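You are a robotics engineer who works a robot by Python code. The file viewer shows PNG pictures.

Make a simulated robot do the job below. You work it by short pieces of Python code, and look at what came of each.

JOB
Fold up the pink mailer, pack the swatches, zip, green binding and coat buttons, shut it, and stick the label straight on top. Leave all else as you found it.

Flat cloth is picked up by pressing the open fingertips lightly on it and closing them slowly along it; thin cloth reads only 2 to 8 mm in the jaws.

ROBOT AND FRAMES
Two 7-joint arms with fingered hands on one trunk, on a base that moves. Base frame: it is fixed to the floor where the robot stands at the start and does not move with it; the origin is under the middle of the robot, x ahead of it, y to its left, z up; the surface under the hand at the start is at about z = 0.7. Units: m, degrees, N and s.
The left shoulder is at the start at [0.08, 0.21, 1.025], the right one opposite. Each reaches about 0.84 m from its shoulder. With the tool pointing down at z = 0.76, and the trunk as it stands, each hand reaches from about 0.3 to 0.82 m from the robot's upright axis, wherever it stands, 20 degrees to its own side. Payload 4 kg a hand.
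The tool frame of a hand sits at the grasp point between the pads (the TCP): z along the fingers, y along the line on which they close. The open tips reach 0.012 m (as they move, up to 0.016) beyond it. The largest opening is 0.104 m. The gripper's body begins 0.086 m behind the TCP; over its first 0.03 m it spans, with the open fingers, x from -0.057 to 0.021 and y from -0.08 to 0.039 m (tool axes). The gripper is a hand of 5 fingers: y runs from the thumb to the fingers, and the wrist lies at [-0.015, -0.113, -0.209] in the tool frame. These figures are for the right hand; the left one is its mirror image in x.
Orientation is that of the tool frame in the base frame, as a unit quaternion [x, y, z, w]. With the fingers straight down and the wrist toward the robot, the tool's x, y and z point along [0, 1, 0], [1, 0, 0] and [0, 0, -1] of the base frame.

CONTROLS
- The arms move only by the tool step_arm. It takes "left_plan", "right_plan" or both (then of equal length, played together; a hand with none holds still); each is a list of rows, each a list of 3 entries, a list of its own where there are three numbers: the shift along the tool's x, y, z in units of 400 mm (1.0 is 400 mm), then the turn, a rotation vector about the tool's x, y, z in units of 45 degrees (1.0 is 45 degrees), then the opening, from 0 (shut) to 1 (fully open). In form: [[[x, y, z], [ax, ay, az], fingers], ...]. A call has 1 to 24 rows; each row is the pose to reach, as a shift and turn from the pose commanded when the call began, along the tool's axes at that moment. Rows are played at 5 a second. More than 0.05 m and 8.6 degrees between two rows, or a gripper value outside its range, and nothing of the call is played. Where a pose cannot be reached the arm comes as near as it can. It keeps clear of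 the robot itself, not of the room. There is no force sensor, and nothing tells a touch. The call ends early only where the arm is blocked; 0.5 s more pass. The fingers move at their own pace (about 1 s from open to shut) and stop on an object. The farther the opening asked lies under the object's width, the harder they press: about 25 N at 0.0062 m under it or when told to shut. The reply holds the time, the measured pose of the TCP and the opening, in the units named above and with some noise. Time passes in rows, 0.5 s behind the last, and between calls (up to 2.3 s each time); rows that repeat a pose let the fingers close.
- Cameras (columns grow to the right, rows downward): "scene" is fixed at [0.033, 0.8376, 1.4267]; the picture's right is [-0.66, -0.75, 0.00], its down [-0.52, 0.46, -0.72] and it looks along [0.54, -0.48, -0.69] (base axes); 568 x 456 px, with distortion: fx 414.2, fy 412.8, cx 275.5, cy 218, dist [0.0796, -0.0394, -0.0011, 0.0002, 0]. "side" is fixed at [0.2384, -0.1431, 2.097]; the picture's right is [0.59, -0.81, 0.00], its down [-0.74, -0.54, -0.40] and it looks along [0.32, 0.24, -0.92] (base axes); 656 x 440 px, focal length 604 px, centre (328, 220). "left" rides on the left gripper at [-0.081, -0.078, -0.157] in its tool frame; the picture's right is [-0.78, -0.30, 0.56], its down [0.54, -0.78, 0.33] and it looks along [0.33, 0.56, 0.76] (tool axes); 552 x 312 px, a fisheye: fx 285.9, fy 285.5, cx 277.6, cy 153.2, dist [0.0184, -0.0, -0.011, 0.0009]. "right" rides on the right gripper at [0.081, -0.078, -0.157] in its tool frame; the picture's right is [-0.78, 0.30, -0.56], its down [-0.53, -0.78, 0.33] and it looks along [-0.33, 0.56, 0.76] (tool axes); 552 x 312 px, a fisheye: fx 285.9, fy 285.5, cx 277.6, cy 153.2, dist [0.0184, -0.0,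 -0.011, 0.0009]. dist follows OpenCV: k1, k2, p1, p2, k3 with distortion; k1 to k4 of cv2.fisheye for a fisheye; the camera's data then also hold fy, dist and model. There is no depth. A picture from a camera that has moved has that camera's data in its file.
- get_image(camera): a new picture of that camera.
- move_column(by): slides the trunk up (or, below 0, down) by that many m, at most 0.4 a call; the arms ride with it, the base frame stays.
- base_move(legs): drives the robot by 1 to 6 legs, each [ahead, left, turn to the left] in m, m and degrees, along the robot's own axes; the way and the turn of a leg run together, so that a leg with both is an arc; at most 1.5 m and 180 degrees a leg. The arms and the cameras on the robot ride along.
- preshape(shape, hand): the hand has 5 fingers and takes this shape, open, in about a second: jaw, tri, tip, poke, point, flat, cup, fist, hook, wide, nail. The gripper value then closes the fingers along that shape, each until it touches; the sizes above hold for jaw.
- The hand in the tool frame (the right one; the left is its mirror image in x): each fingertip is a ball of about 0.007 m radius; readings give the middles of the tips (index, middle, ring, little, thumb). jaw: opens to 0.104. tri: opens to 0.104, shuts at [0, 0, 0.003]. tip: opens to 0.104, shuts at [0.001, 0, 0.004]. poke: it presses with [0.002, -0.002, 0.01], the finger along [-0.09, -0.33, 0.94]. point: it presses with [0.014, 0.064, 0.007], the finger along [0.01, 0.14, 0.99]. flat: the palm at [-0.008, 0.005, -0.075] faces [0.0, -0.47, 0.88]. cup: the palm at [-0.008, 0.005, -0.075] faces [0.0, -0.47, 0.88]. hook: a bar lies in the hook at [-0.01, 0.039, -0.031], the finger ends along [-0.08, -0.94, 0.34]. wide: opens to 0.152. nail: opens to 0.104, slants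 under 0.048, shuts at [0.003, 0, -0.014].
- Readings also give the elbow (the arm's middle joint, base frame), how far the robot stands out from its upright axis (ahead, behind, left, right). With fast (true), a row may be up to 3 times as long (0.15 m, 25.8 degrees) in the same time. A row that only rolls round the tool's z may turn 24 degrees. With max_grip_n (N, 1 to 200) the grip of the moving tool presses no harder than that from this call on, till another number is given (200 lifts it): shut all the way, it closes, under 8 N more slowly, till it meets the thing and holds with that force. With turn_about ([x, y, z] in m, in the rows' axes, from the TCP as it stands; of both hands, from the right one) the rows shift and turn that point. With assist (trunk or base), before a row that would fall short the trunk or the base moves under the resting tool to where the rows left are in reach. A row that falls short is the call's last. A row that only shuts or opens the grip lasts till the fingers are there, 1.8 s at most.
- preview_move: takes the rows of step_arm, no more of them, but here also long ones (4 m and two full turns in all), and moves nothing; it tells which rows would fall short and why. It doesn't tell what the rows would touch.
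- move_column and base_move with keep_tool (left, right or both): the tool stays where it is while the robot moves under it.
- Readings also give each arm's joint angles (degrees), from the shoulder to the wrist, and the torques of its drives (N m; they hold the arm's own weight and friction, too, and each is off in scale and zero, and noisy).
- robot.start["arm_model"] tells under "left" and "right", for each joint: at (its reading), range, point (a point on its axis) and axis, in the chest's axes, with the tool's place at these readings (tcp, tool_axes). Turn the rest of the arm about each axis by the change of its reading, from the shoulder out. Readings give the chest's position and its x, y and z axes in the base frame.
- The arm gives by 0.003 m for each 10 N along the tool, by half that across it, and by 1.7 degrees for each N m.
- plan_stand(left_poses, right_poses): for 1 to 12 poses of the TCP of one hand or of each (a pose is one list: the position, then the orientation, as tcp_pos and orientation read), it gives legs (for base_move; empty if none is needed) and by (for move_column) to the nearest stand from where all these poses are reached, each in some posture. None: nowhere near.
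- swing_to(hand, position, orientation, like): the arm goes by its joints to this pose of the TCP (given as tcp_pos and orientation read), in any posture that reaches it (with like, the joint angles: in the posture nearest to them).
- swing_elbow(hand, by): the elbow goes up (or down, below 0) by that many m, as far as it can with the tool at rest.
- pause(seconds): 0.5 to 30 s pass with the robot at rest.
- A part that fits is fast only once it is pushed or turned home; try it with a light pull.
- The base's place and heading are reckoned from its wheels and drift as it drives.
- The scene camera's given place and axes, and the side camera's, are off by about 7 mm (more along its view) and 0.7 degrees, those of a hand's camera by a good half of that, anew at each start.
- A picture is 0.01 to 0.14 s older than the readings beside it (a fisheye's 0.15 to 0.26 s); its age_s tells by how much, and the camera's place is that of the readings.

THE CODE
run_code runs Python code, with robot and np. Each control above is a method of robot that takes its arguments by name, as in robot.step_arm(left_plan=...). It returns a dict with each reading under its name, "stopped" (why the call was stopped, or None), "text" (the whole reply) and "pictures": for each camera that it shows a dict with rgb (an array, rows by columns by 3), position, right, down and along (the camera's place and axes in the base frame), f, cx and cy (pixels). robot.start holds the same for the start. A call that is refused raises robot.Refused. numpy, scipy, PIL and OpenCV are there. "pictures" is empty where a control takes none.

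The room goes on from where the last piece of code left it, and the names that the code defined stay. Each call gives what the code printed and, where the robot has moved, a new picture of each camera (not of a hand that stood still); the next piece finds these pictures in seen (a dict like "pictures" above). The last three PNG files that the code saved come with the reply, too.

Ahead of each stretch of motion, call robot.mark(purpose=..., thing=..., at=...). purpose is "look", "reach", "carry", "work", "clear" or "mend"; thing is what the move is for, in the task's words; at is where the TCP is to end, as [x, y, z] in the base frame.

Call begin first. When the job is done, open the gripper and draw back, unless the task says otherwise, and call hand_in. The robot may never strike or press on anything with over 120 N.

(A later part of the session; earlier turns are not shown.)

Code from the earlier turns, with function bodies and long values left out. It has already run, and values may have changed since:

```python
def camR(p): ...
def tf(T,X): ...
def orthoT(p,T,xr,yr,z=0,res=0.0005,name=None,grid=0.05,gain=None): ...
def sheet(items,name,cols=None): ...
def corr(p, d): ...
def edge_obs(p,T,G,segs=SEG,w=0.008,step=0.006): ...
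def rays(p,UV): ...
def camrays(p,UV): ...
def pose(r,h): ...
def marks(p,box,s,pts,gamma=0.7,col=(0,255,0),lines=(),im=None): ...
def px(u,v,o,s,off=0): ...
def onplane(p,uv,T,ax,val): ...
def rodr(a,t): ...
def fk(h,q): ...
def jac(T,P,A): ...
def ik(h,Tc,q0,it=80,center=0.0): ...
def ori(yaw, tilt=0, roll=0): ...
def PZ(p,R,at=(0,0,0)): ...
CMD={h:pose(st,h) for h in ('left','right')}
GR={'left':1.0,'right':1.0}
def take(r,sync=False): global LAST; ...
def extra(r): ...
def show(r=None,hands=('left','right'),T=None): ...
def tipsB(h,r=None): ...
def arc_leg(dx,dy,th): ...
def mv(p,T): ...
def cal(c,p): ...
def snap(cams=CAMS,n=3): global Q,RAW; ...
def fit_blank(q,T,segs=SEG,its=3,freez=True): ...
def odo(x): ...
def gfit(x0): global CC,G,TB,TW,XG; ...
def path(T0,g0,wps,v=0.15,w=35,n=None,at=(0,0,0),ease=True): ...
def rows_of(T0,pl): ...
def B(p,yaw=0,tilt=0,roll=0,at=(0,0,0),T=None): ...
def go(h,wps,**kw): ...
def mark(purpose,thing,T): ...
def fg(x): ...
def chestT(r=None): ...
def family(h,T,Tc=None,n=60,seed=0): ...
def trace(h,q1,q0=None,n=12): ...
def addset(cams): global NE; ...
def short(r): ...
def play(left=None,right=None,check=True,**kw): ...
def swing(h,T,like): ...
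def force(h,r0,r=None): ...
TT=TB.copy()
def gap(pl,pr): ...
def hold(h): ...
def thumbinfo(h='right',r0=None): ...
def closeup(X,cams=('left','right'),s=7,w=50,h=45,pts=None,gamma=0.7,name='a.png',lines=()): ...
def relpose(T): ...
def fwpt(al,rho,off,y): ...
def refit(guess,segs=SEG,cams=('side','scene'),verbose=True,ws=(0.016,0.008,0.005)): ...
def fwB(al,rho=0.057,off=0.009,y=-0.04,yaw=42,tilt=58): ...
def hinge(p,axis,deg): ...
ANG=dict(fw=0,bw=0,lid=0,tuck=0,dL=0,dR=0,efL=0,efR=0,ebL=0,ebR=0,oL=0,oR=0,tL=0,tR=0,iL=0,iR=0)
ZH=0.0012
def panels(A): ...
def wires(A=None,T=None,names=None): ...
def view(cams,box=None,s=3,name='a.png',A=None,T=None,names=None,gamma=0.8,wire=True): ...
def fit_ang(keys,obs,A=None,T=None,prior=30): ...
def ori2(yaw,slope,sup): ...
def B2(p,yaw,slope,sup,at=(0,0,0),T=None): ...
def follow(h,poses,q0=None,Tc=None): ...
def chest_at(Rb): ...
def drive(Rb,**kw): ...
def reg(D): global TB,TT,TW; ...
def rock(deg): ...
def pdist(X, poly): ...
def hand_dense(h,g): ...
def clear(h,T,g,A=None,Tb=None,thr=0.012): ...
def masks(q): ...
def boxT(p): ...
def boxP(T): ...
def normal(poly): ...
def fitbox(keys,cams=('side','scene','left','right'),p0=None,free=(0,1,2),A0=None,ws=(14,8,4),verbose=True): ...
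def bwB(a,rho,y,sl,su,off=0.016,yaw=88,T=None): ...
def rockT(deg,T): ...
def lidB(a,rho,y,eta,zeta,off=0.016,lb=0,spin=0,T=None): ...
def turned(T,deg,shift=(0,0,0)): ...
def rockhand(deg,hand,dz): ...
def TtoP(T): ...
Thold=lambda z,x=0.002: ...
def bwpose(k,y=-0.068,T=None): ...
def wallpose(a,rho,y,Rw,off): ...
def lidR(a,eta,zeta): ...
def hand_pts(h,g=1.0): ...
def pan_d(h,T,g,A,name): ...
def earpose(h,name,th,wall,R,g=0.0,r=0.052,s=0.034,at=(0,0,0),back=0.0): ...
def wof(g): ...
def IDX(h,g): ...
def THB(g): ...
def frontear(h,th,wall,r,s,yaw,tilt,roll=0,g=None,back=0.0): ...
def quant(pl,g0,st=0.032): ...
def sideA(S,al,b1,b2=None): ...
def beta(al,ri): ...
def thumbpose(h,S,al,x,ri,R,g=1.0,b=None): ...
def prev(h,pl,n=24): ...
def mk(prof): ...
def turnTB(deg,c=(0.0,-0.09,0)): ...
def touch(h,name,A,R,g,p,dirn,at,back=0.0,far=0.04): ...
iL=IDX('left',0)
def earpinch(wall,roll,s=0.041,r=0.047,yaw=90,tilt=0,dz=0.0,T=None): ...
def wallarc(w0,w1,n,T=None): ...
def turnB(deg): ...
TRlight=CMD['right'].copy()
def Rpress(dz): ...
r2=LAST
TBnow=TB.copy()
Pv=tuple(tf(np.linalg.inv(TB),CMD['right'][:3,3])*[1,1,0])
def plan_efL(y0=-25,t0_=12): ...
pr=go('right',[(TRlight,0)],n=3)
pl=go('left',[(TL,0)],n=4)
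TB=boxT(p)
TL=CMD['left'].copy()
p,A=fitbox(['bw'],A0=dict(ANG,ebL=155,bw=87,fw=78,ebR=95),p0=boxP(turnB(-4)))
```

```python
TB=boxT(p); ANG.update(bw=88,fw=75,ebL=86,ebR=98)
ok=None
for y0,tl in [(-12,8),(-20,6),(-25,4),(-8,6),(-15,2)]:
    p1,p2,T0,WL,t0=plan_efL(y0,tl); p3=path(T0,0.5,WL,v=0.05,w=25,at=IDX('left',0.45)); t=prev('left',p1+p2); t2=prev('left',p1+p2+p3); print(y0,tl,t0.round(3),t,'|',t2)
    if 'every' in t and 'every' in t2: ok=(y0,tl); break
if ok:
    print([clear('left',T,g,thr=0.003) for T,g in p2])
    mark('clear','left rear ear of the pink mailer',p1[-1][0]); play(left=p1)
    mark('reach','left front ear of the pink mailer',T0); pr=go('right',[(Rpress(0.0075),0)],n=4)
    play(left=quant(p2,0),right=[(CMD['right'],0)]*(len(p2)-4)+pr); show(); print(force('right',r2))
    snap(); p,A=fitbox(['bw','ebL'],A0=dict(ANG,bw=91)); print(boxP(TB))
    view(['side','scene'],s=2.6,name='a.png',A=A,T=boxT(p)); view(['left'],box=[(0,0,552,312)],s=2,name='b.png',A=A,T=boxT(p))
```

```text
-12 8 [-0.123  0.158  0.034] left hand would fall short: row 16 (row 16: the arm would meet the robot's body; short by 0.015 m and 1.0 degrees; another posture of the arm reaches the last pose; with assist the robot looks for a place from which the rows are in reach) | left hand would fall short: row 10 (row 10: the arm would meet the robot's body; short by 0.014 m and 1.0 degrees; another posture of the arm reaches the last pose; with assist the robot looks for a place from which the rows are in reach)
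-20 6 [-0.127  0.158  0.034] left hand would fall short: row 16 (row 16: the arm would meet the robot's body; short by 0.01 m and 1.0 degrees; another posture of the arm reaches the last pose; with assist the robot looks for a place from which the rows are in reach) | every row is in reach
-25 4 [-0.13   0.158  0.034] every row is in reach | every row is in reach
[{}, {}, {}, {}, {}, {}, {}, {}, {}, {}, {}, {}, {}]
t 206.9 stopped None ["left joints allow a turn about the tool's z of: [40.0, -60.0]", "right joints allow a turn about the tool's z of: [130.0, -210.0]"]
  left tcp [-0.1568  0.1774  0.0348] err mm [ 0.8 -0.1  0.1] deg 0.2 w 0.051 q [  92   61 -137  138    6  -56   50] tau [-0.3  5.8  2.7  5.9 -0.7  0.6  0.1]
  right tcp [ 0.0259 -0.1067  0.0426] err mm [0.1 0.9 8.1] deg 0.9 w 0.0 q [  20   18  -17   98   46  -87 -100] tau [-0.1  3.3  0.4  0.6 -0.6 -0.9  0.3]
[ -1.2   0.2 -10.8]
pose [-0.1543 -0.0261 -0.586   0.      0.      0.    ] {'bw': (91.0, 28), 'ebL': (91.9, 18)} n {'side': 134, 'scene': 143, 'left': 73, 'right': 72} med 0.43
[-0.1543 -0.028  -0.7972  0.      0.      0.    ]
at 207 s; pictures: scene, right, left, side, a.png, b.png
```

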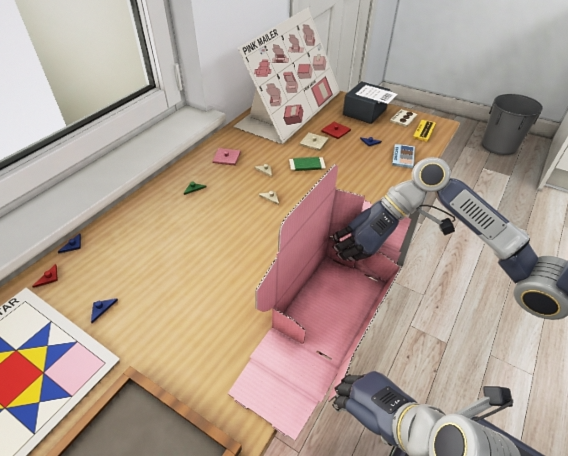

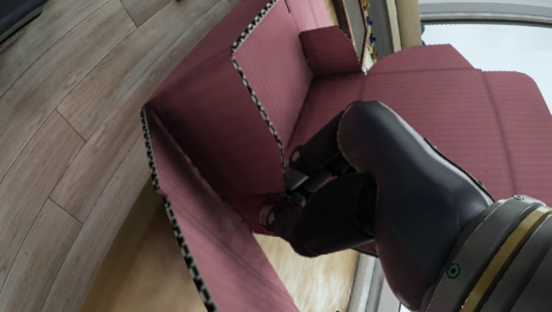

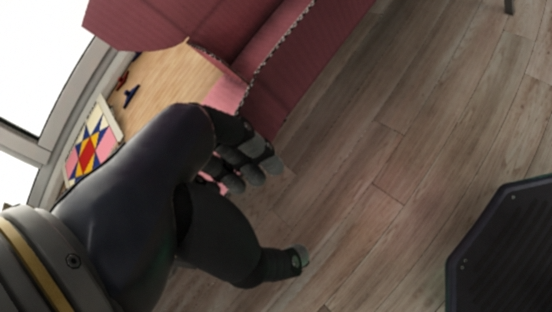

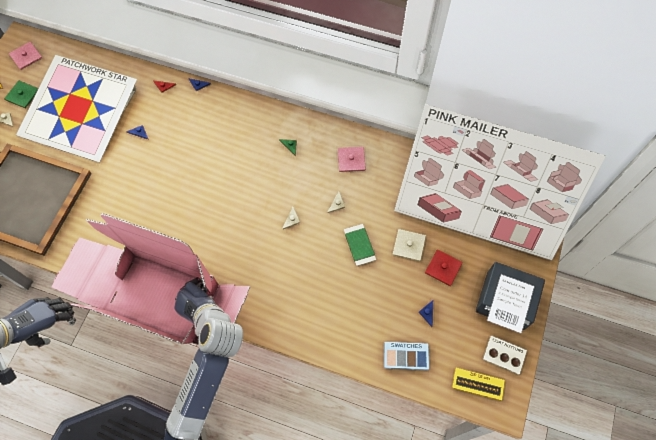

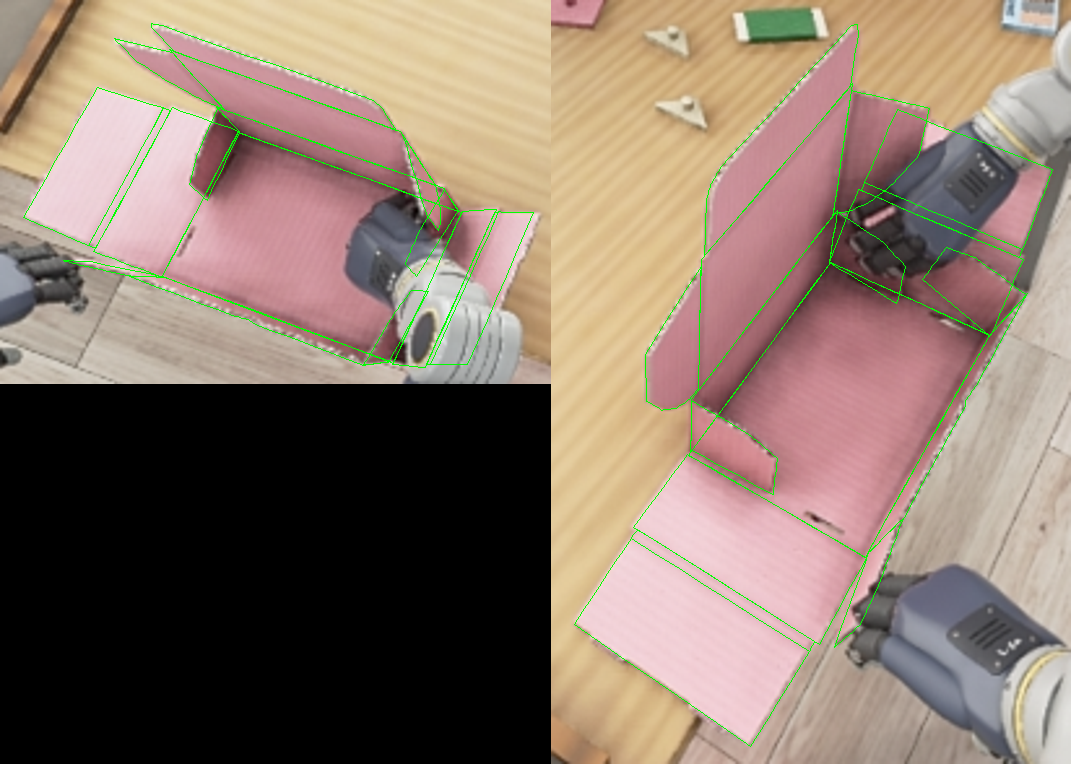

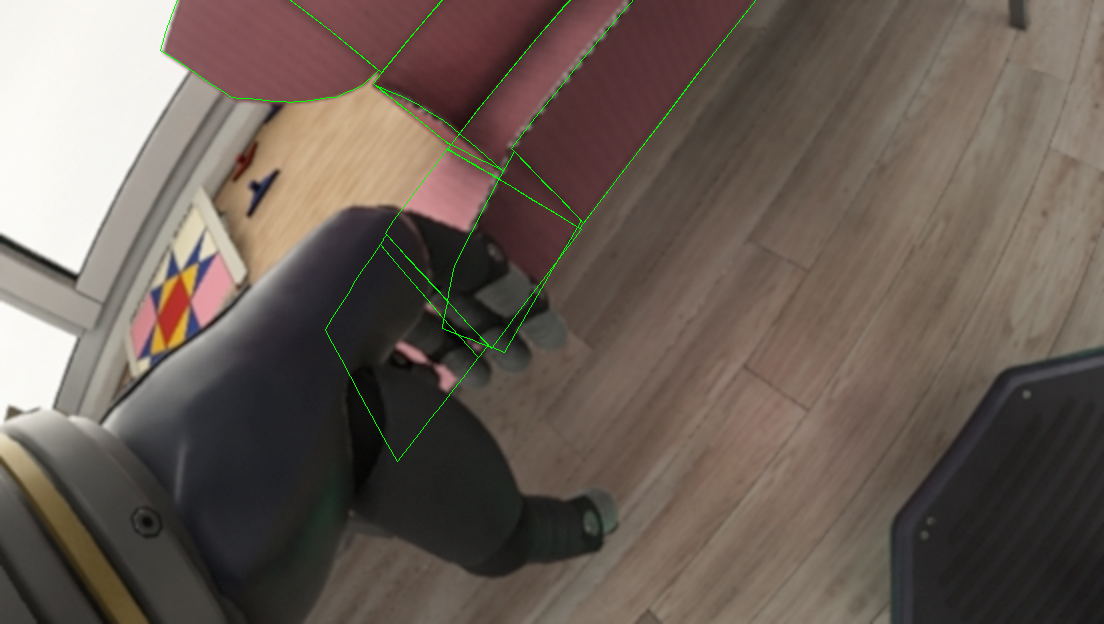

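```python
TB=boxT(p); ANG.update(bw=91,ebL=91)
spec=[(22,80,.049,.042,-17,8,0.5),(52,86,.048,.043,-9,10,0.5),(84,87,.049,.044,0,10,0.55)]
WL=[frontear('left',th,wall,r,s,yaw,tilt,g=g)[:2] for th,wall,r,s,yaw,tilt,g in spec]
p3=go('left',WL,v=0.05,w=25,at=IDX('left',0.5))
mark('work','left front ear of the pink mailer',B((-0.065,0.07,0.05)))
play(left=quant(p3,0.5),max_grip_n=8); show()
snap(); p,A=fitbox(['efL','fw'],A0=dict(ANG,efL=82,fw=85)); print(boxP(TB))
view(['side','scene'],s=2.6,name='a.png',A=A,T=boxT(p)); view(['left'],box=[(0,0,552,312)],s=2,name='b.png',A=A,T=boxT(p))
```

```text
t 210.1 stopped None ["left joints allow a turn about the tool's z of: [80.0, -130.0]"]
  left tcp [-0.0637  0.1324  0.0456] err mm [0.6 0.  1.2] deg 0.5 w 0.0577 q [  69   29 -116  125  -13  -85   58] tau [-0.6  3.4  2.1  5.7 -1.1  0.8  0.1]
  right tcp [ 0.0256 -0.1092  0.0424] err mm [0.1 0.4 7.9] deg 0.7 w 0.0 q [ 20  18 -17  98  46 -87 -99] tau [-0.4  3.2  0.2  0.5 -0.5 -0.7  0.1]
pose [-0.149  -0.025  -3.3491  0.      0.      0.    ] {'efL': (104.2, 11), 'fw': (78.9, 7)} n {'side': 141, 'scene': 153, 'left': 64, 'right': 73} med 0.6
[-0.1543 -0.0261 -0.586   0.      0.      0.    ]
at 210 s; pictures: scene, left, side, a.png, b.png
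```

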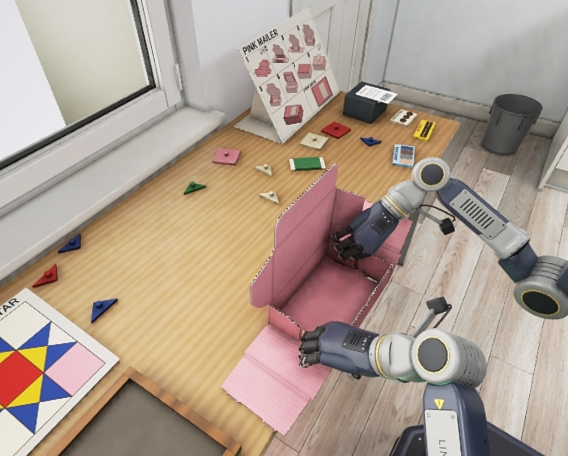

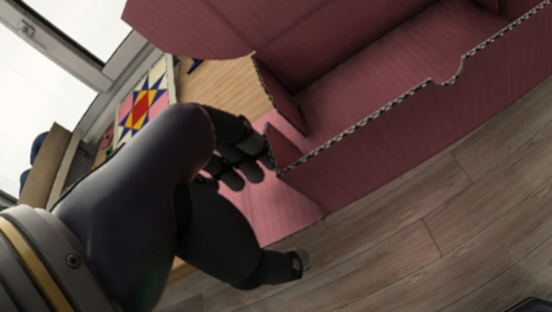

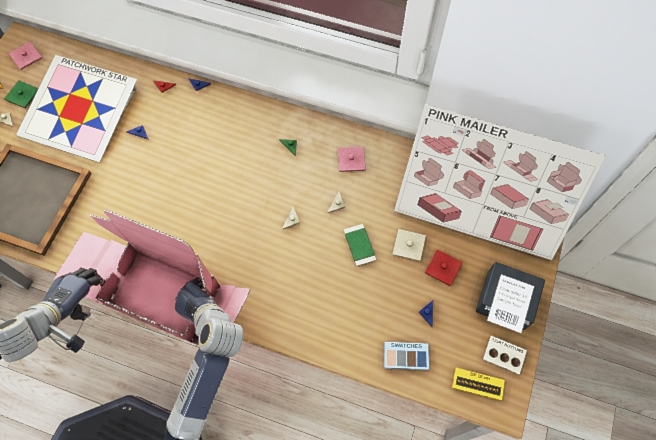

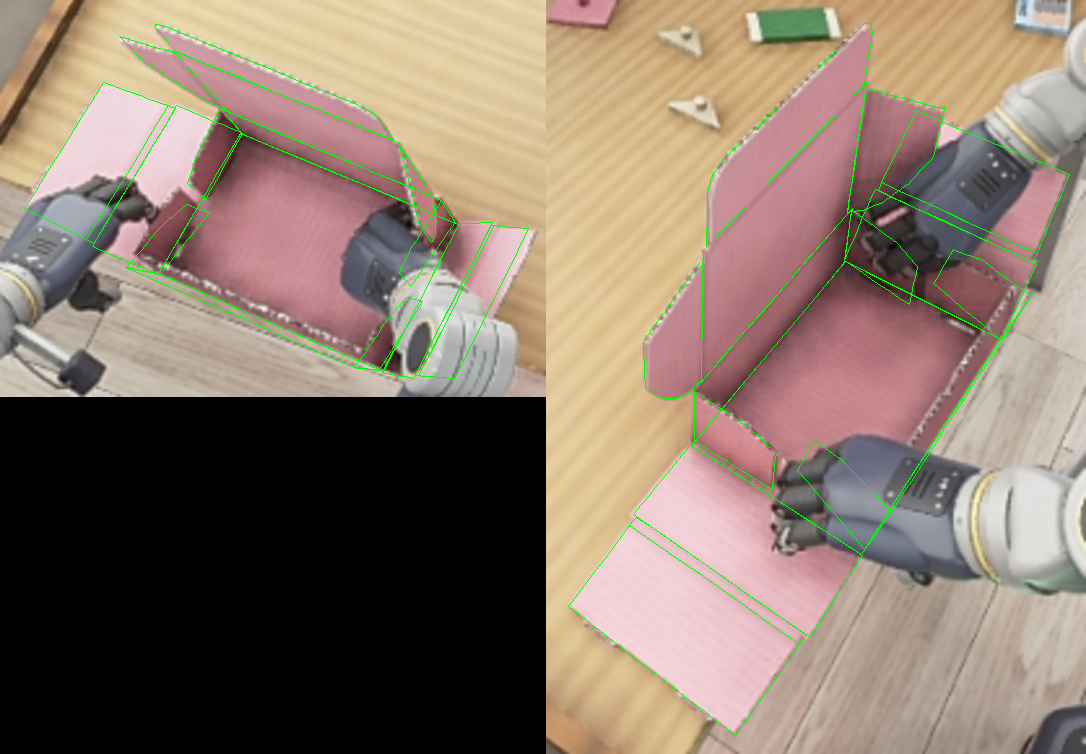

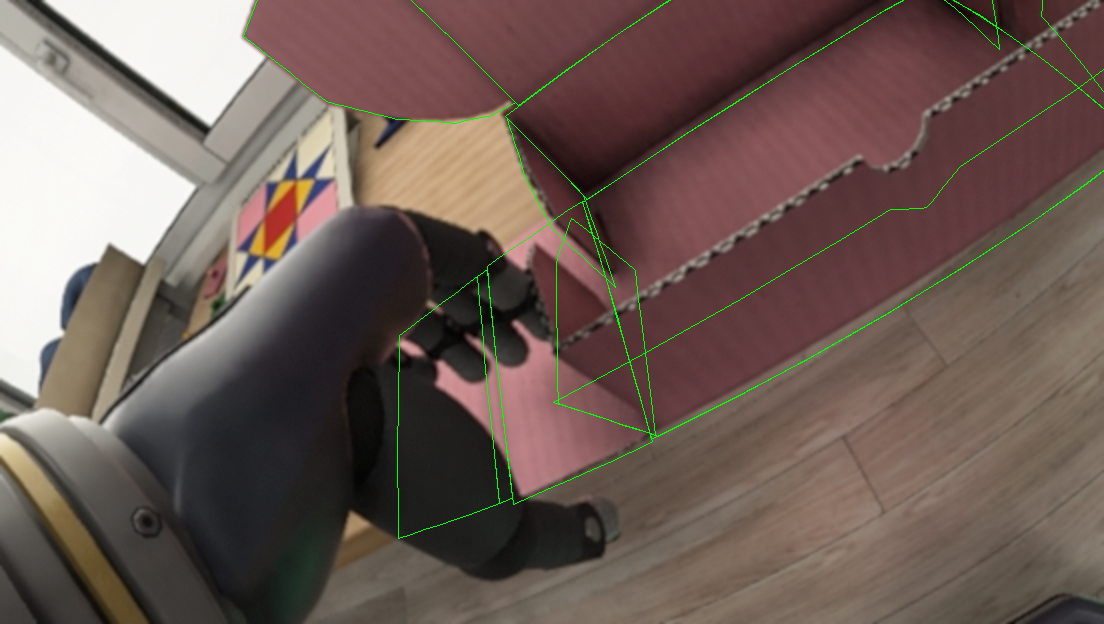

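```python
TB=boxT(p); ANG.update(fw=88)
spec=[(103,88,.052,.045,7,9,None),(121,87,.056,.046,8,8,None),(139,87,.056,.046,8,6,None),(156,87,.056,.046,8,5,None)]
WL=[frontear('left',th,wall,r,s,yaw,tilt,g=g)[:2] for th,wall,r,s,yaw,tilt,g in spec]
p3=go('left',WL,v=0.045,w=25,at=IDX('left',0.45)); print(len(p3),[round(w[1],2) for w in WL])
play(left=quant(p3,GR['left'])); show()
snap(); p,A=fitbox(['bw'],A0=dict(ANG,efL=156,fw=88)); print(boxP(TB))
view(['side','scene'],s=2.6,name='a.png',A=A,T=boxT(p)); view(['left'],box=[(0,0,552,312)],s=2,name='b.png',A=A,T=boxT(p))
```

```text
10 [0.45, 0.45, 0.35, 0.23]
t 212.5 stopped None ["left joints allow a turn about the tool's z of: [260.0, -20.0]"]
  left tcp [-0.0661  0.0682  0.051 ] err mm [-0.1 -0.1  0.9] deg 0.4 w 0.0284 q [ 28  22 -80 116 -15 -99  59] tau [-0.1  6.1  2.   5.9 -1.   1.1  0.1]
  right tcp [ 0.0271 -0.1094  0.0409] err mm [1.6 0.2 6.4] deg 0.7 w 0.0 q [  20   18  -17   98   46  -87 -100] tau [-0.6  3.2  0.   0.7 -0.4 -0.9  0.2]
pose [-0.1491 -0.0255 -3.2049  0.      0.      0.    ] {'bw': (90.9, 22)} n {'side': 154, 'scene': 156, 'left': 84, 'right': 81} med 0.65
[-0.149  -0.025  -3.3491  0.      0.      0.    ]
at 212 s; pictures: scene, left, side, a.png, b.png
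```

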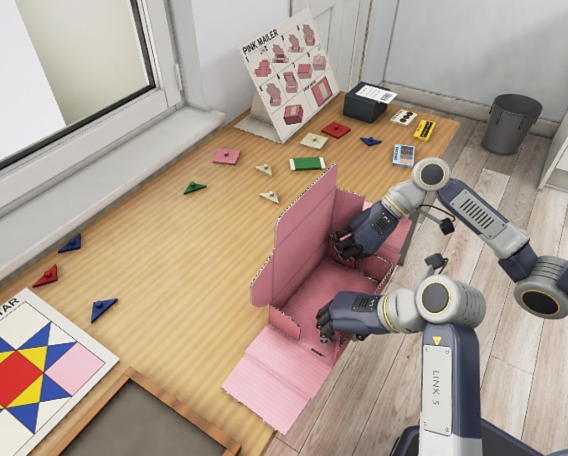

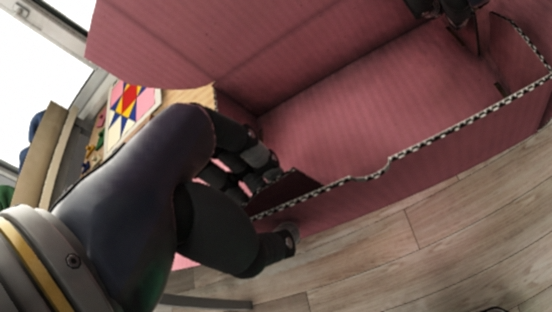

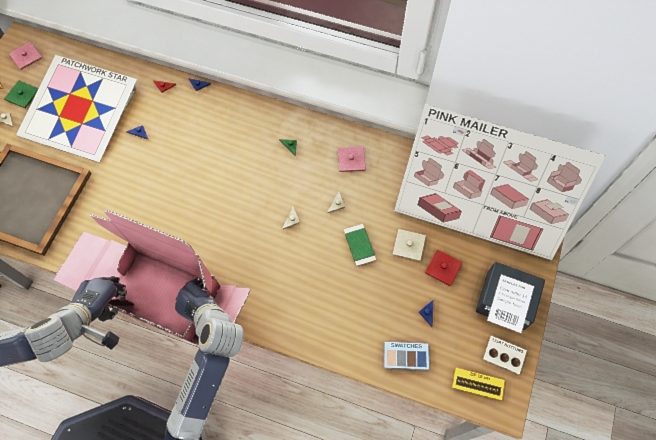

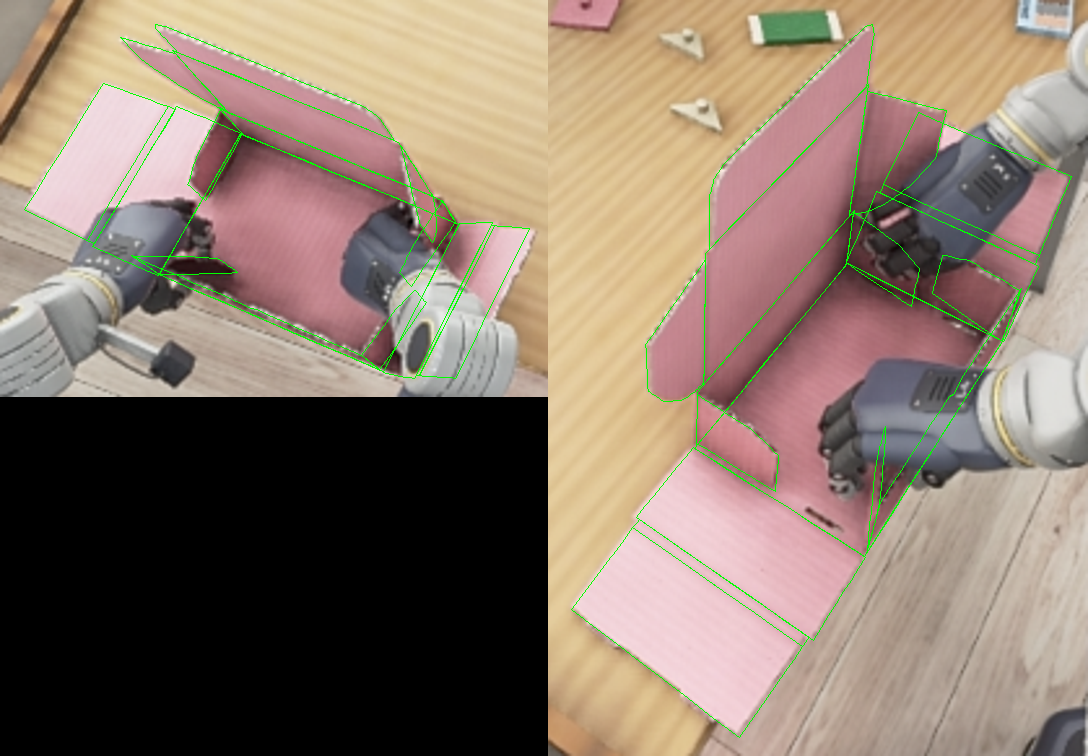

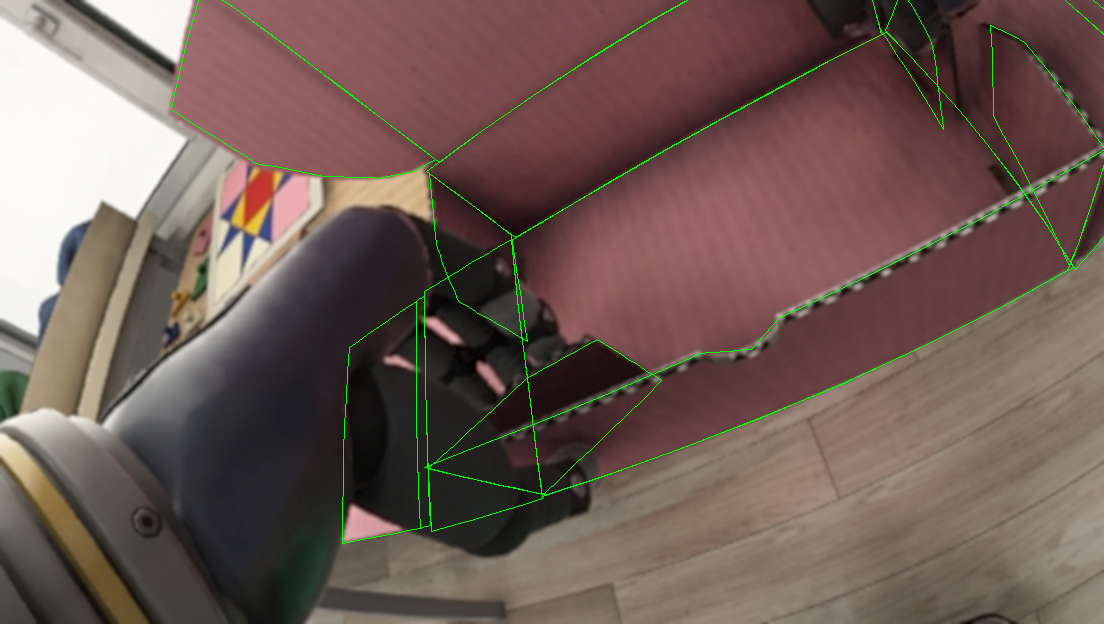

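```python
TB=boxT(p); ANG.update(fw=75,efL=85)
def trayc(h,T,g):
    pts,nm=hand_dense(h,g); X=tf(np.linalg.inv(TT)@T,pts[:,:3]); d=np.linalg.norm(np.c_[np.maximum(0,-0.155-X[:,0]),np.maximum(0,0.288-X[:,1]),np.maximum(0,X[:,2]-0.028)],axis=1)-pts[:,3]; return round(d.min()*1000)
back=[frontear('left',th,wall,r,s,yaw,tilt,g=g)[:2] for th,wall,r,s,yaw,tilt,g in [(139,86,.056,.046,8,6,None),(120,85,.056,.046,7,8,None),(102,83,.053,.045,4,9,None),(80,78,.05,.044,-3,11,0.6)]]
rel=go('left',back,v=0.06,w=30)
for yw_,tl in [(-60,58),(-65,60),(-70,58)]:
    T,A,nm=thumbpose('left','L',0,-0.0595,0.066,ori(yw_,tl)); t0=tf(np.linalg.inv(TB)@T,THB(1))
    Ta=B(t0+[-0.010,0.026,0.0],yw_,tl,at=THB(1)); Tu=B(t0+[-0.028,0.03,0.04],yw_+6,tl-22,at=THB(1)); Tw=B((-0.10,0.21,0.04),-30,16,at=THB(0.75))
    mv_=path(back[-1][0],0.6,[(Tw,0.8),(Tu,1),(Ta,1)],v=0.12,w=35,at=THB(1))
    print(yw_,tl,t0.round(4),nm,clear('left',T,1,A,thr=0.02),min(trayc('left',x,g) for x,g in mv_),[clear('left',x,g,thr=0.004) for x,g in mv_],prev('left',rel+mv_+[(T,1)]))
    follow('left',[back[-1][0],Tw,Tu,Ta,T])
```

```text
-60 58 [-0.0595  0.26   -0.0199] 4-5 {'iL': (0, '4-5'), 'table': (2, '4')} 45 [{}, {}, {}, {}, {}, {}, {}, {}, {}, {}, {}, {}, {}, {}] every row is in reach
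[  79.   31. -119.  127.   -8.  -77.   50.] 0.0002 elbow [ 0.09  0.37 -0.25]
[  87.   66. -120.  123.   29.  -31.   31.] 0.0000 elbow [ 0.08  0.49 -0.11]
[  78.   90. -141.   97.   34.   42.   30.] 0.0000 elbow [0.13 0.5  0.02]
[  76.   71. -142.   70.   29.   74.   29.] 0.0000 elbow [ 0.14  0.49 -0.08]
[  74.   70. -141.   72.   30.   70.   28.] 0.0000 elbow [ 0.15  0.49 -0.09]
-65 60 [-0.0595  0.26   -0.0178] 4-5 {'iL': (0, '4-5'), 'table': (2, '4')} 44 [{}, {}, {}, {}, {}, {}, {}, {}, {}, {}, {}, {}, {}, {}, {}] every row is in reach
[  79.   31. -119.  127.   -8.  -77.   50.] 0.0002 elbow [ 0.09  0.37 -0.25]
[  87.   66. -120.  123.   29.  -31.   31.] 0.0000 elbow [ 0.08  0.49 -0.11]
[  76.   91. -143.   93.   32.   49.   31.] 0.0000 elbow [0.14 0.5  0.02]
[  72.   70. -143.   64.   28.   81.   31.] 0.0000 elbow [ 0.16  0.49 -0.08]
[  70.   70. -141.   67.   29.   77.   30.] 0.0000 elbow [ 0.16  0.48 -0.09]
-70 58 [-0.0595  0.26   -0.0182] 4-5 {'iL': (0, '4-5'), 'table': (2, '4')} 41 [{}, {}, {}, {}, {}, {}, {}, {}, {}, {}, {}, {}, {}, {}, {}, {}] every row is in reach
[  79.   31. -119.  127.   -8.  -77.   50.] 0.0002 elbow [ 0.09  0.37 -0.25]
[  87.   66. -120.  123.   29.  -31.   31.] 0.0000 elbow [ 0.08  0.49 -0.11]
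[  71.   93. -145.   91.   32.   52.   32.] 0.0001 elbow [0.16 0.49 0.04]
[  68.   72. -144.   62.   28.   84.   33.] 0.0000 elbow [ 0.18  0.48 -0.07]
[  66.   72. -143.   65.   29.   80.   32.] 0.0000 elbow [ 0.19  0.48 -0.08]
at 212 s; pictures: scene, side
```

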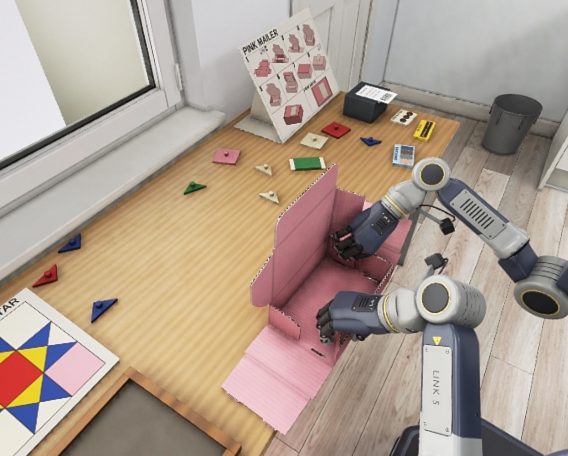

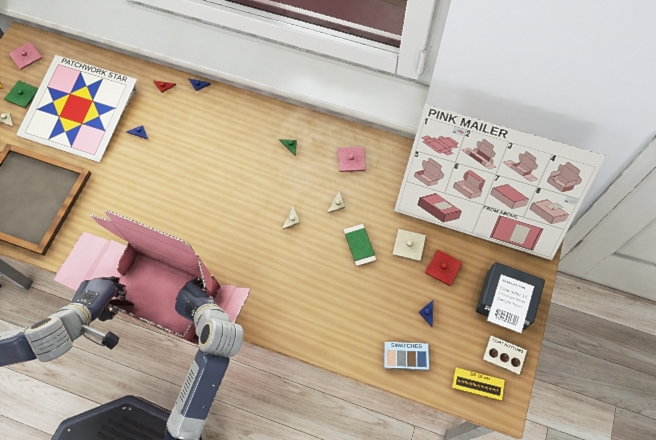

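```python
def MID(h,g): return np.array([-0.003*(1 if h=='right' else -1),wof(g),0.0035])
def fingerpose(h,S,al,b1,b2,x,ri,R,g,exact=False):
    sy=1 if S=='L' else -1; A=sideA(S,al,b1,b2); M=panels(A)['i'+S][0]
    p0=tf(M,[x,sy*(0.194+ri),ZH]); m=-M[:3,2]
    if exact: return TB@PZ(p0+m*0.0085,R,MID(h,g)),A,'x'
    off=0.04
    for i in range(40):
        T=TB@PZ(p0+m*off,R,MID(h,g)); d,nm=pan_d(h,T,g,A,'i'+S)
        if d<0.0003: break
        off-=max(d*0.8,0.0003)
    return T,A,nm
def leftchain(verbose=True):
    A0=dict(ANG); out=[]
    for al,b,x,ri,yaw,tilt,g in [(0,None,-0.0595,0.066,-66,58,1),(11,None,-0.056,0.061,-66,55,1),(27,None,-0.045,0.056,-67,45,1),(47,None,-0.035,0.051,-68,34,0.9),(68,None,-0.028,0.048,-70,24,0.8),(87,20,-0.025,0.045,-72,17,0.7),(89,33,-0.025,0.041,-72,13,0.62),(89,45,-0.025,0.036,-72,10,0.5)]:
        T,A,nm=thumbpose('left','L',al,x,ri,ori(yaw,tilt),g,b); out.append((T,g,A,nm))
    for al,b,x,ri,yaw,tilt,g,ex in [(88,47,-0.012,0.060,-75,0,0.16,0),(86,52,-0.008,0.058,-82,-10,0.45,0),(85,58,-0.005,0.056,-88,-8,0.72,0),(86,67,-0.004,0.054,-90,-3,0.66,0),(87,76,-0.004,0.052,-90,0,0.46,0),(89,84,-0.004,0.050,-90,0,0.24,1)]:
        T,A,nm=fingerpose('left','L',al,b,b,x,ri,ori(yaw,tilt),g,ex); out.append((T,g,A,nm))
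    if verbose:
        for T,g,A,nm in out:
            Tb=np.linalg.inv(TB)@T; print(round(A['oL']),round(A['tL']+A['iL']),nm,'thumb',tf(Tb,THB(g)).round(3),'fing',tf(Tb,MID('left',g)).round(3),clear('left',T,g,A,thr=0.008),gap([(T,g)],[(CMD['right'],0)])[0])
    return out
CH=leftchain()
t0=tf(np.linalg.inv(TB)@CH[0][0],THB(1))
Ta=B(t0+[-0.008,0.024,0.0],-66,58,at=THB(1)); Tu=B(t0+[-0.025,0.03,0.042],-62,32,at=THB(1)); Tw=B((-0.095,0.215,0.042),-38,10,at=THB(0.75))
mv_=path(back[-1][0],0.6,[(Tw,0.8),(Tu,1),(Ta,1)],v=0.12,w=35,at=THB(1))
print([clear('left',x,g,thr=0.004) for x,g in mv_])
al_=rel[::3]+mv_[::2]+[(c[0],c[1]) for c in CH]; print(len(al_),prev('left',al_)); follow('left',[back[-1][0],Tw,Tu,Ta]+[c[0] for c in CH])
```

```text
0 0 4-5 thumb [-0.059  0.26  -0.019] fing [-0.031  0.202  0.081] {'iL': (0, '4-5'), 'table': (2, '4')} 0.259
11 10 4-5 thumb [-0.056  0.255  0.023] fing [-0.025  0.193  0.12 ] {'iL': (0, '4-5')} 0.252
27 26 4-5 thumb [-0.045  0.228  0.075] fing [-0.009  0.151  0.158] {'iL': (0, '4-5')} 0.22
47 35 4 thumb [-0.035  0.183  0.109] fing [0.002 0.1   0.168] {'iL': (0, '4')} 0.172
68 42 4 thumb [-0.028  0.135  0.123] fing [0.006 0.051 0.161] {'iL': (0, '4')} 0.122
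87 40 4 thumb [-0.025  0.098  0.121] fing [0.004 0.019 0.145] {'iL': (0, '4')} 0.088
89 66 4 thumb [-0.025  0.08   0.104] fing [0.002 0.007 0.12 ] {'iL': (0, '4')} 0.074
89 90 4 thumb [-0.025  0.076  0.087] fing [-0.002  0.014  0.097] {'iL': (0, '4')} 0.072
88 94 1 thumb [-0.023  0.082  0.086] fing [-0.012  0.053  0.084] {'iL': (0, '1')} 0.094
86 104 1 thumb [-0.019  0.116  0.088] fing [-0.008  0.056  0.076] {'efL': (7, '4'), 'oL': (8, '4'), 'tL': (2, '4'), 'iL': (0, '1')} 0.092
85 116 1 thumb [-0.011  0.149  0.078] fing [-0.005  0.06   0.064] {'iL': (0, '1')} 0.1
86 134 1 thumb [-0.007  0.15   0.053] fing [-0.004  0.067  0.047] {'iL': (0, '1')} 0.105
87 152 4-5 thumb [-0.007  0.114  0.051] fing [-0.004  0.051  0.05 ] {'efL': (-1, '4'), 'ebL': (0, '4'), 'oL': (-11, '4-5'), 'tL': (-11, '4-5'), 'iL': (-5, '4-5')} 0.087
89 168 x thumb [-0.007  0.13   0.027] fing [-0.004  0.09   0.026] {'efL': (1, '4'), 'oL': (4, '4'), 'iL': (0, '1')} 0.118
[{}, {}, {}, {}, {}, {}, {}, {}, {}, {}, {}, {}, {}, {}, {}, {}, {}]
26 every row is in reach
[  79.   31. -119.  127.   -8.  -77.   50.] 0.0002 elbow [ 0.09  0.37 -0.25]
[  80.   71. -114.  119.   51.  -33.   14.] 0.0000 elbow [ 0.11  0.49 -0.09]
[  68.   97. -147.   94.   38.   48.   30.] 0.0002 elbow [0.18 0.49 0.05]
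[  68.   73. -146.   65.   33.   81.   29.] 0.0000 elbow [ 0.17  0.48 -0.07]
[  67.   72. -145.   68.   33.   77.   28.] 0.0000 elbow [ 0.18  0.48 -0.07]
[  68.   81. -143.   78.   35.   70.   29.] 0.0001 elbow [ 0.18  0.49 -0.03]
[  64.   95. -139.   92.   39.   55.   33.] 0.0000 elbow [0.2  0.48 0.04]
[  56.  106. -135.  100.   43.   39.   39.] 0.0000 elbow [0.23 0.45 0.1 ]
[  44.  114. -134.  102.   46.   28.   47.] 0.0000 elbow [0.26 0.4  0.13]
[  32.  118. -137.  101.   46.   23.   55.] 0.0002 elbow [0.29 0.36 0.15]
[  26.  117. -140.   99.   46.   19.   57.] 0.0000 elbow [0.31 0.33 0.15]
[  23.  116. -142.   98.   45.   17.   58.] 0.0000 elbow [0.32 0.32 0.15]
[  17.  120. -147.   96.   23.   20.   83.] 0.0002 elbow [0.32 0.29 0.17]
[  13.  120. -147.   90.   -3.   29.  105.] 0.0002 elbow [0.32 0.28 0.17]
[  19.  116. -144.   87.   -5.   33.   96.] 0.0000 elbow [0.32 0.3  0.15]
[  24.  109. -141.   85.   -6.   34.   88.] 0.0000 elbow [0.33 0.33 0.11]
[  23.  107. -139.   84.   -5.   33.   88.] 0.0000 elbow [0.33 0.33 0.1 ]
[  26.  103. -139.   82.   -6.   34.   83.] 0.0000 elbow [0.33 0.35 0.08]
at 212 s; pictures: scene, side
```

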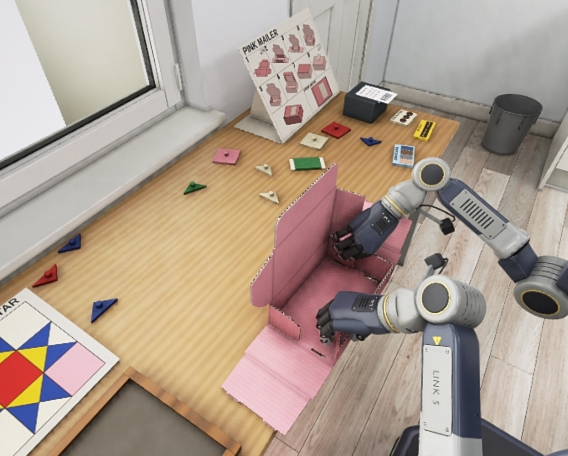

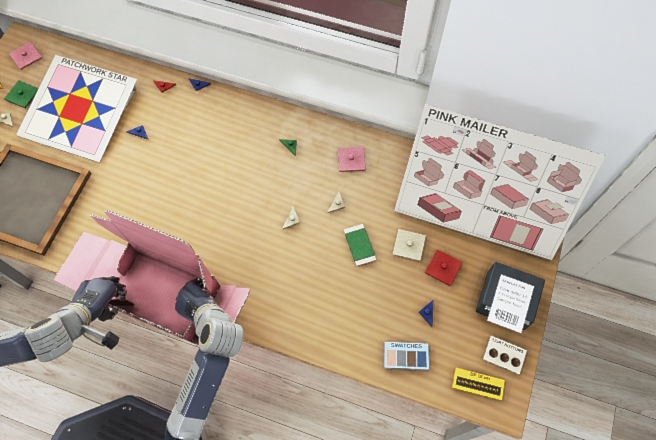

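```python
mark('clear','left front ear of the pink mailer',back[-1][0]); play(left=quant(rel,GR['left']),max_grip_n=200)
mark('reach','left side wall of the pink mailer',CH[0][0]); play(left=quant(mv_,GR['left'])); show()
snap(); p,A=fitbox(['efL','fw','ebL'],A0=ANG); print(boxP(TB))
view(['side','scene'],s=2.6,name='a.png',A=A,T=boxT(p))
edge=[tf(TT,np.array([[-0.184,y,-0.001] for y in np.linspace(0,0.4,30)]))]
sheet([marks(Q['left'],(0,0,552,312),2.3,[],0.6,lines=wires(A,boxT(p))+edge)],'b.png')
```

```text
t 218.7 stopped None ["left joints allow a turn about the tool's z of: [80.0, -40.0]"]
  left tcp [-0.0546  0.2564  0.0333] err mm [ 0.7 -0.1  0.4] deg 0.5 w 0.0949 q [  92   40  -95   66  142  -82 -113] tau [-0.5  8.   3.5  5.2  1.1 -0.5  0. ]
  right tcp [ 0.0263 -0.1086  0.0415] err mm [1.  0.6 7. ] deg 0.7 w 0.0 q [  20   18  -17   98   46  -87 -100] tau [-0.4  2.9  0.1  0.6 -0.5 -0.8  0.1]
pose [-0.1464 -0.0242 -4.6965  0.      0.      0.    ] {'efL': (100.3, 14), 'fw': (72.0, 30), 'ebL': (91.8, 24)} n {'side': 147, 'scene': 163, 'left': 131, 'right': 74} med 0.53
[-0.1491 -0.0255 -3.2049  0.      0.      0.    ]
at 220 s; pictures: scene, left, side, a.png, b.png
```

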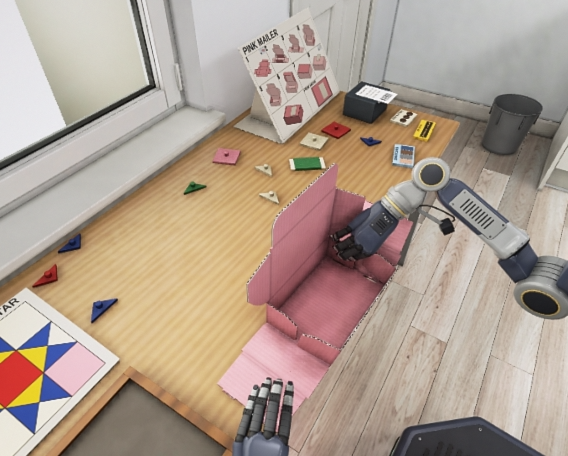

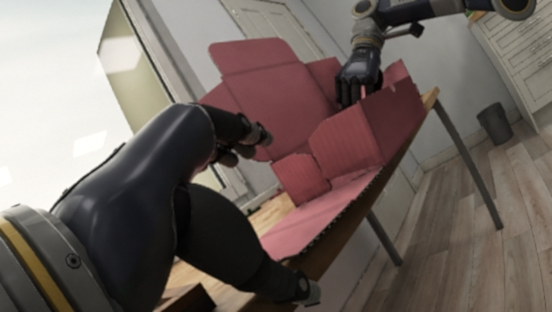

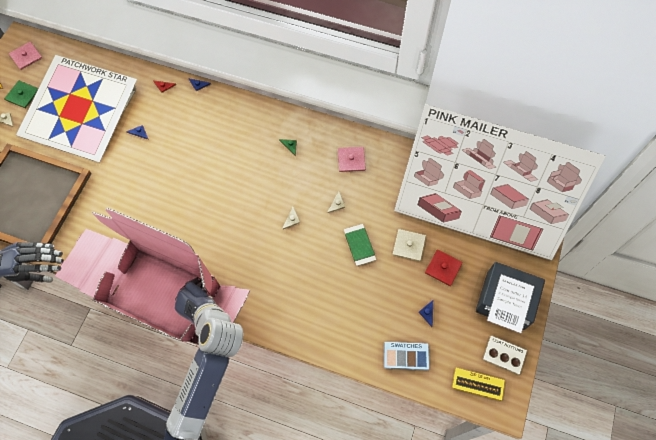

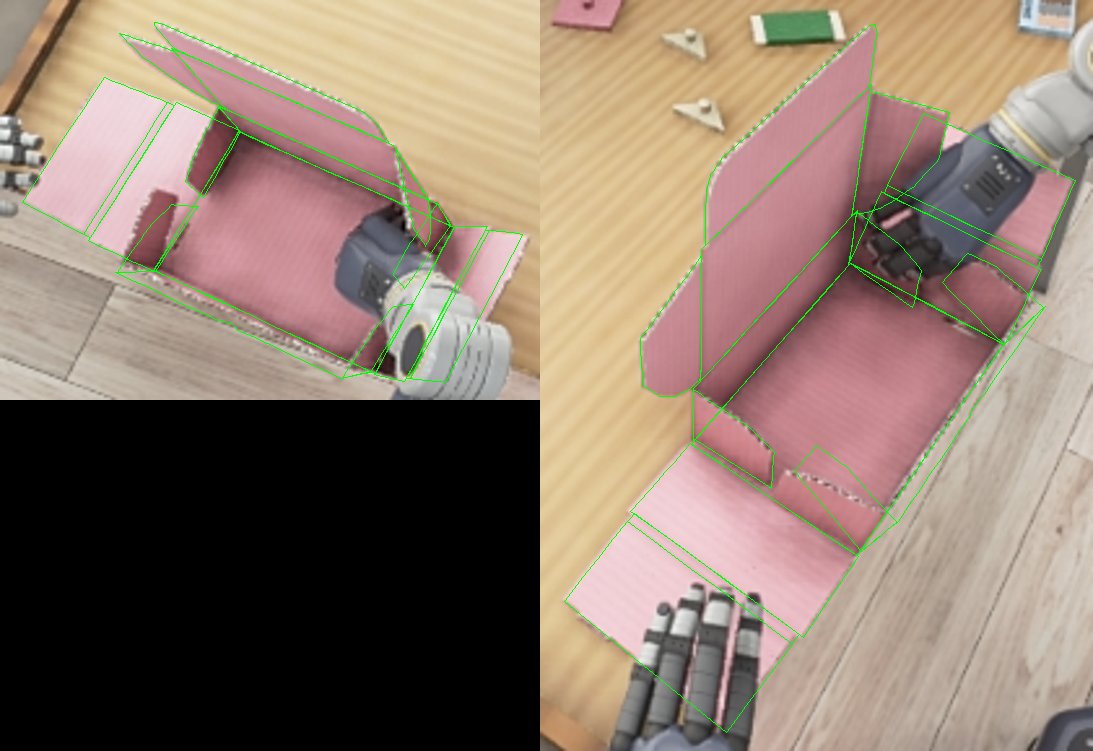

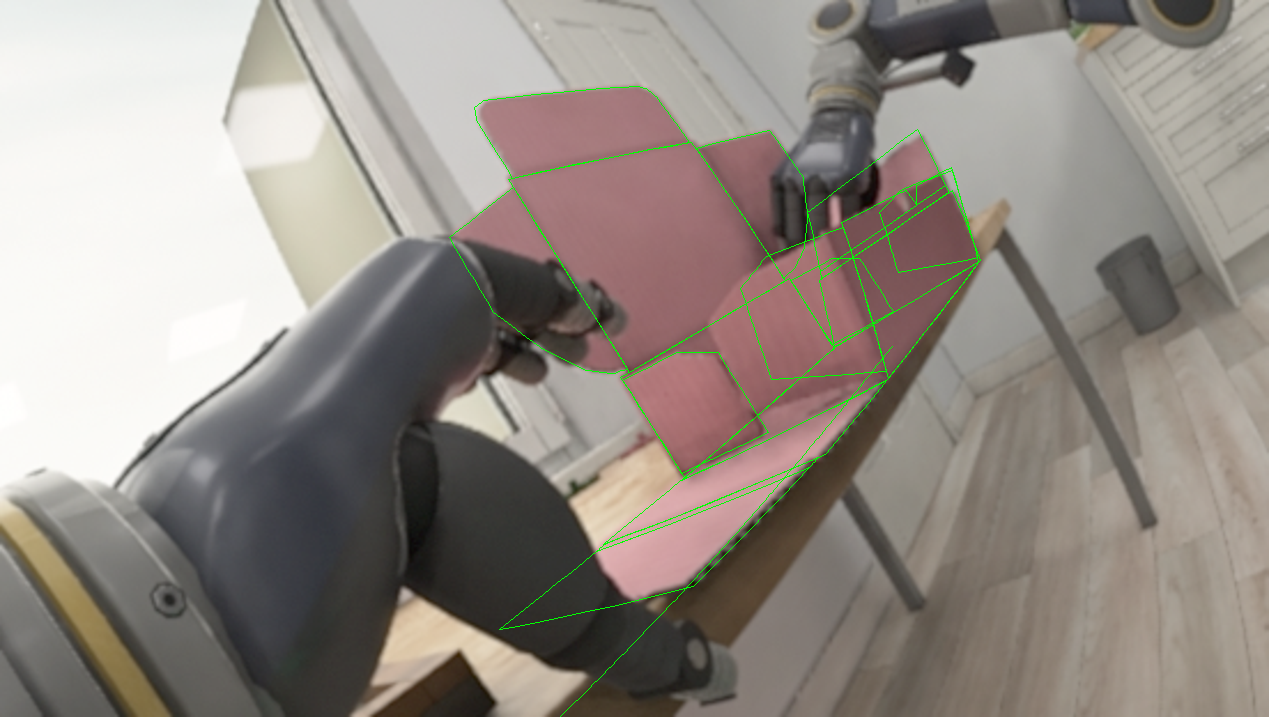

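```python
TB=boxT(p); ANG.update(fw=79,efL=79,ebL=92)
q=Q['left']; print('cam',tf(np.linalg.inv(TB),q['position']).round(3))
def Lx(x): return tf(TT,np.array([[x,y,-0.001] for y in np.linspace(0.15,0.4,30)]))
sheet([marks(q,(225,215,345,312),9,[],0.55,lines=[Lx(-0.184),Lx(-0.178)]+wires(ANG,TB,['iL']))],'a.png')
I1=orthoT(Q['side'],TT,(-0.24,-0.12),(0.12,0.30),z=0,res=0.00025,grid=0.02); I2=orthoT(Q['scene'],TT,(-0.24,-0.12),(0.12,0.30),z=0,res=0.00025,grid=0.02)
sheet([I1,I2],'b.png')
print(tf(np.linalg.inv(TT)@TB,[-0.0688,0.2639,0]))
```

```text
cam [-0.213  0.376  0.053]
[-0.1934  0.2444  0.    ]
at 220 s; pictures: a.png, b.png
```

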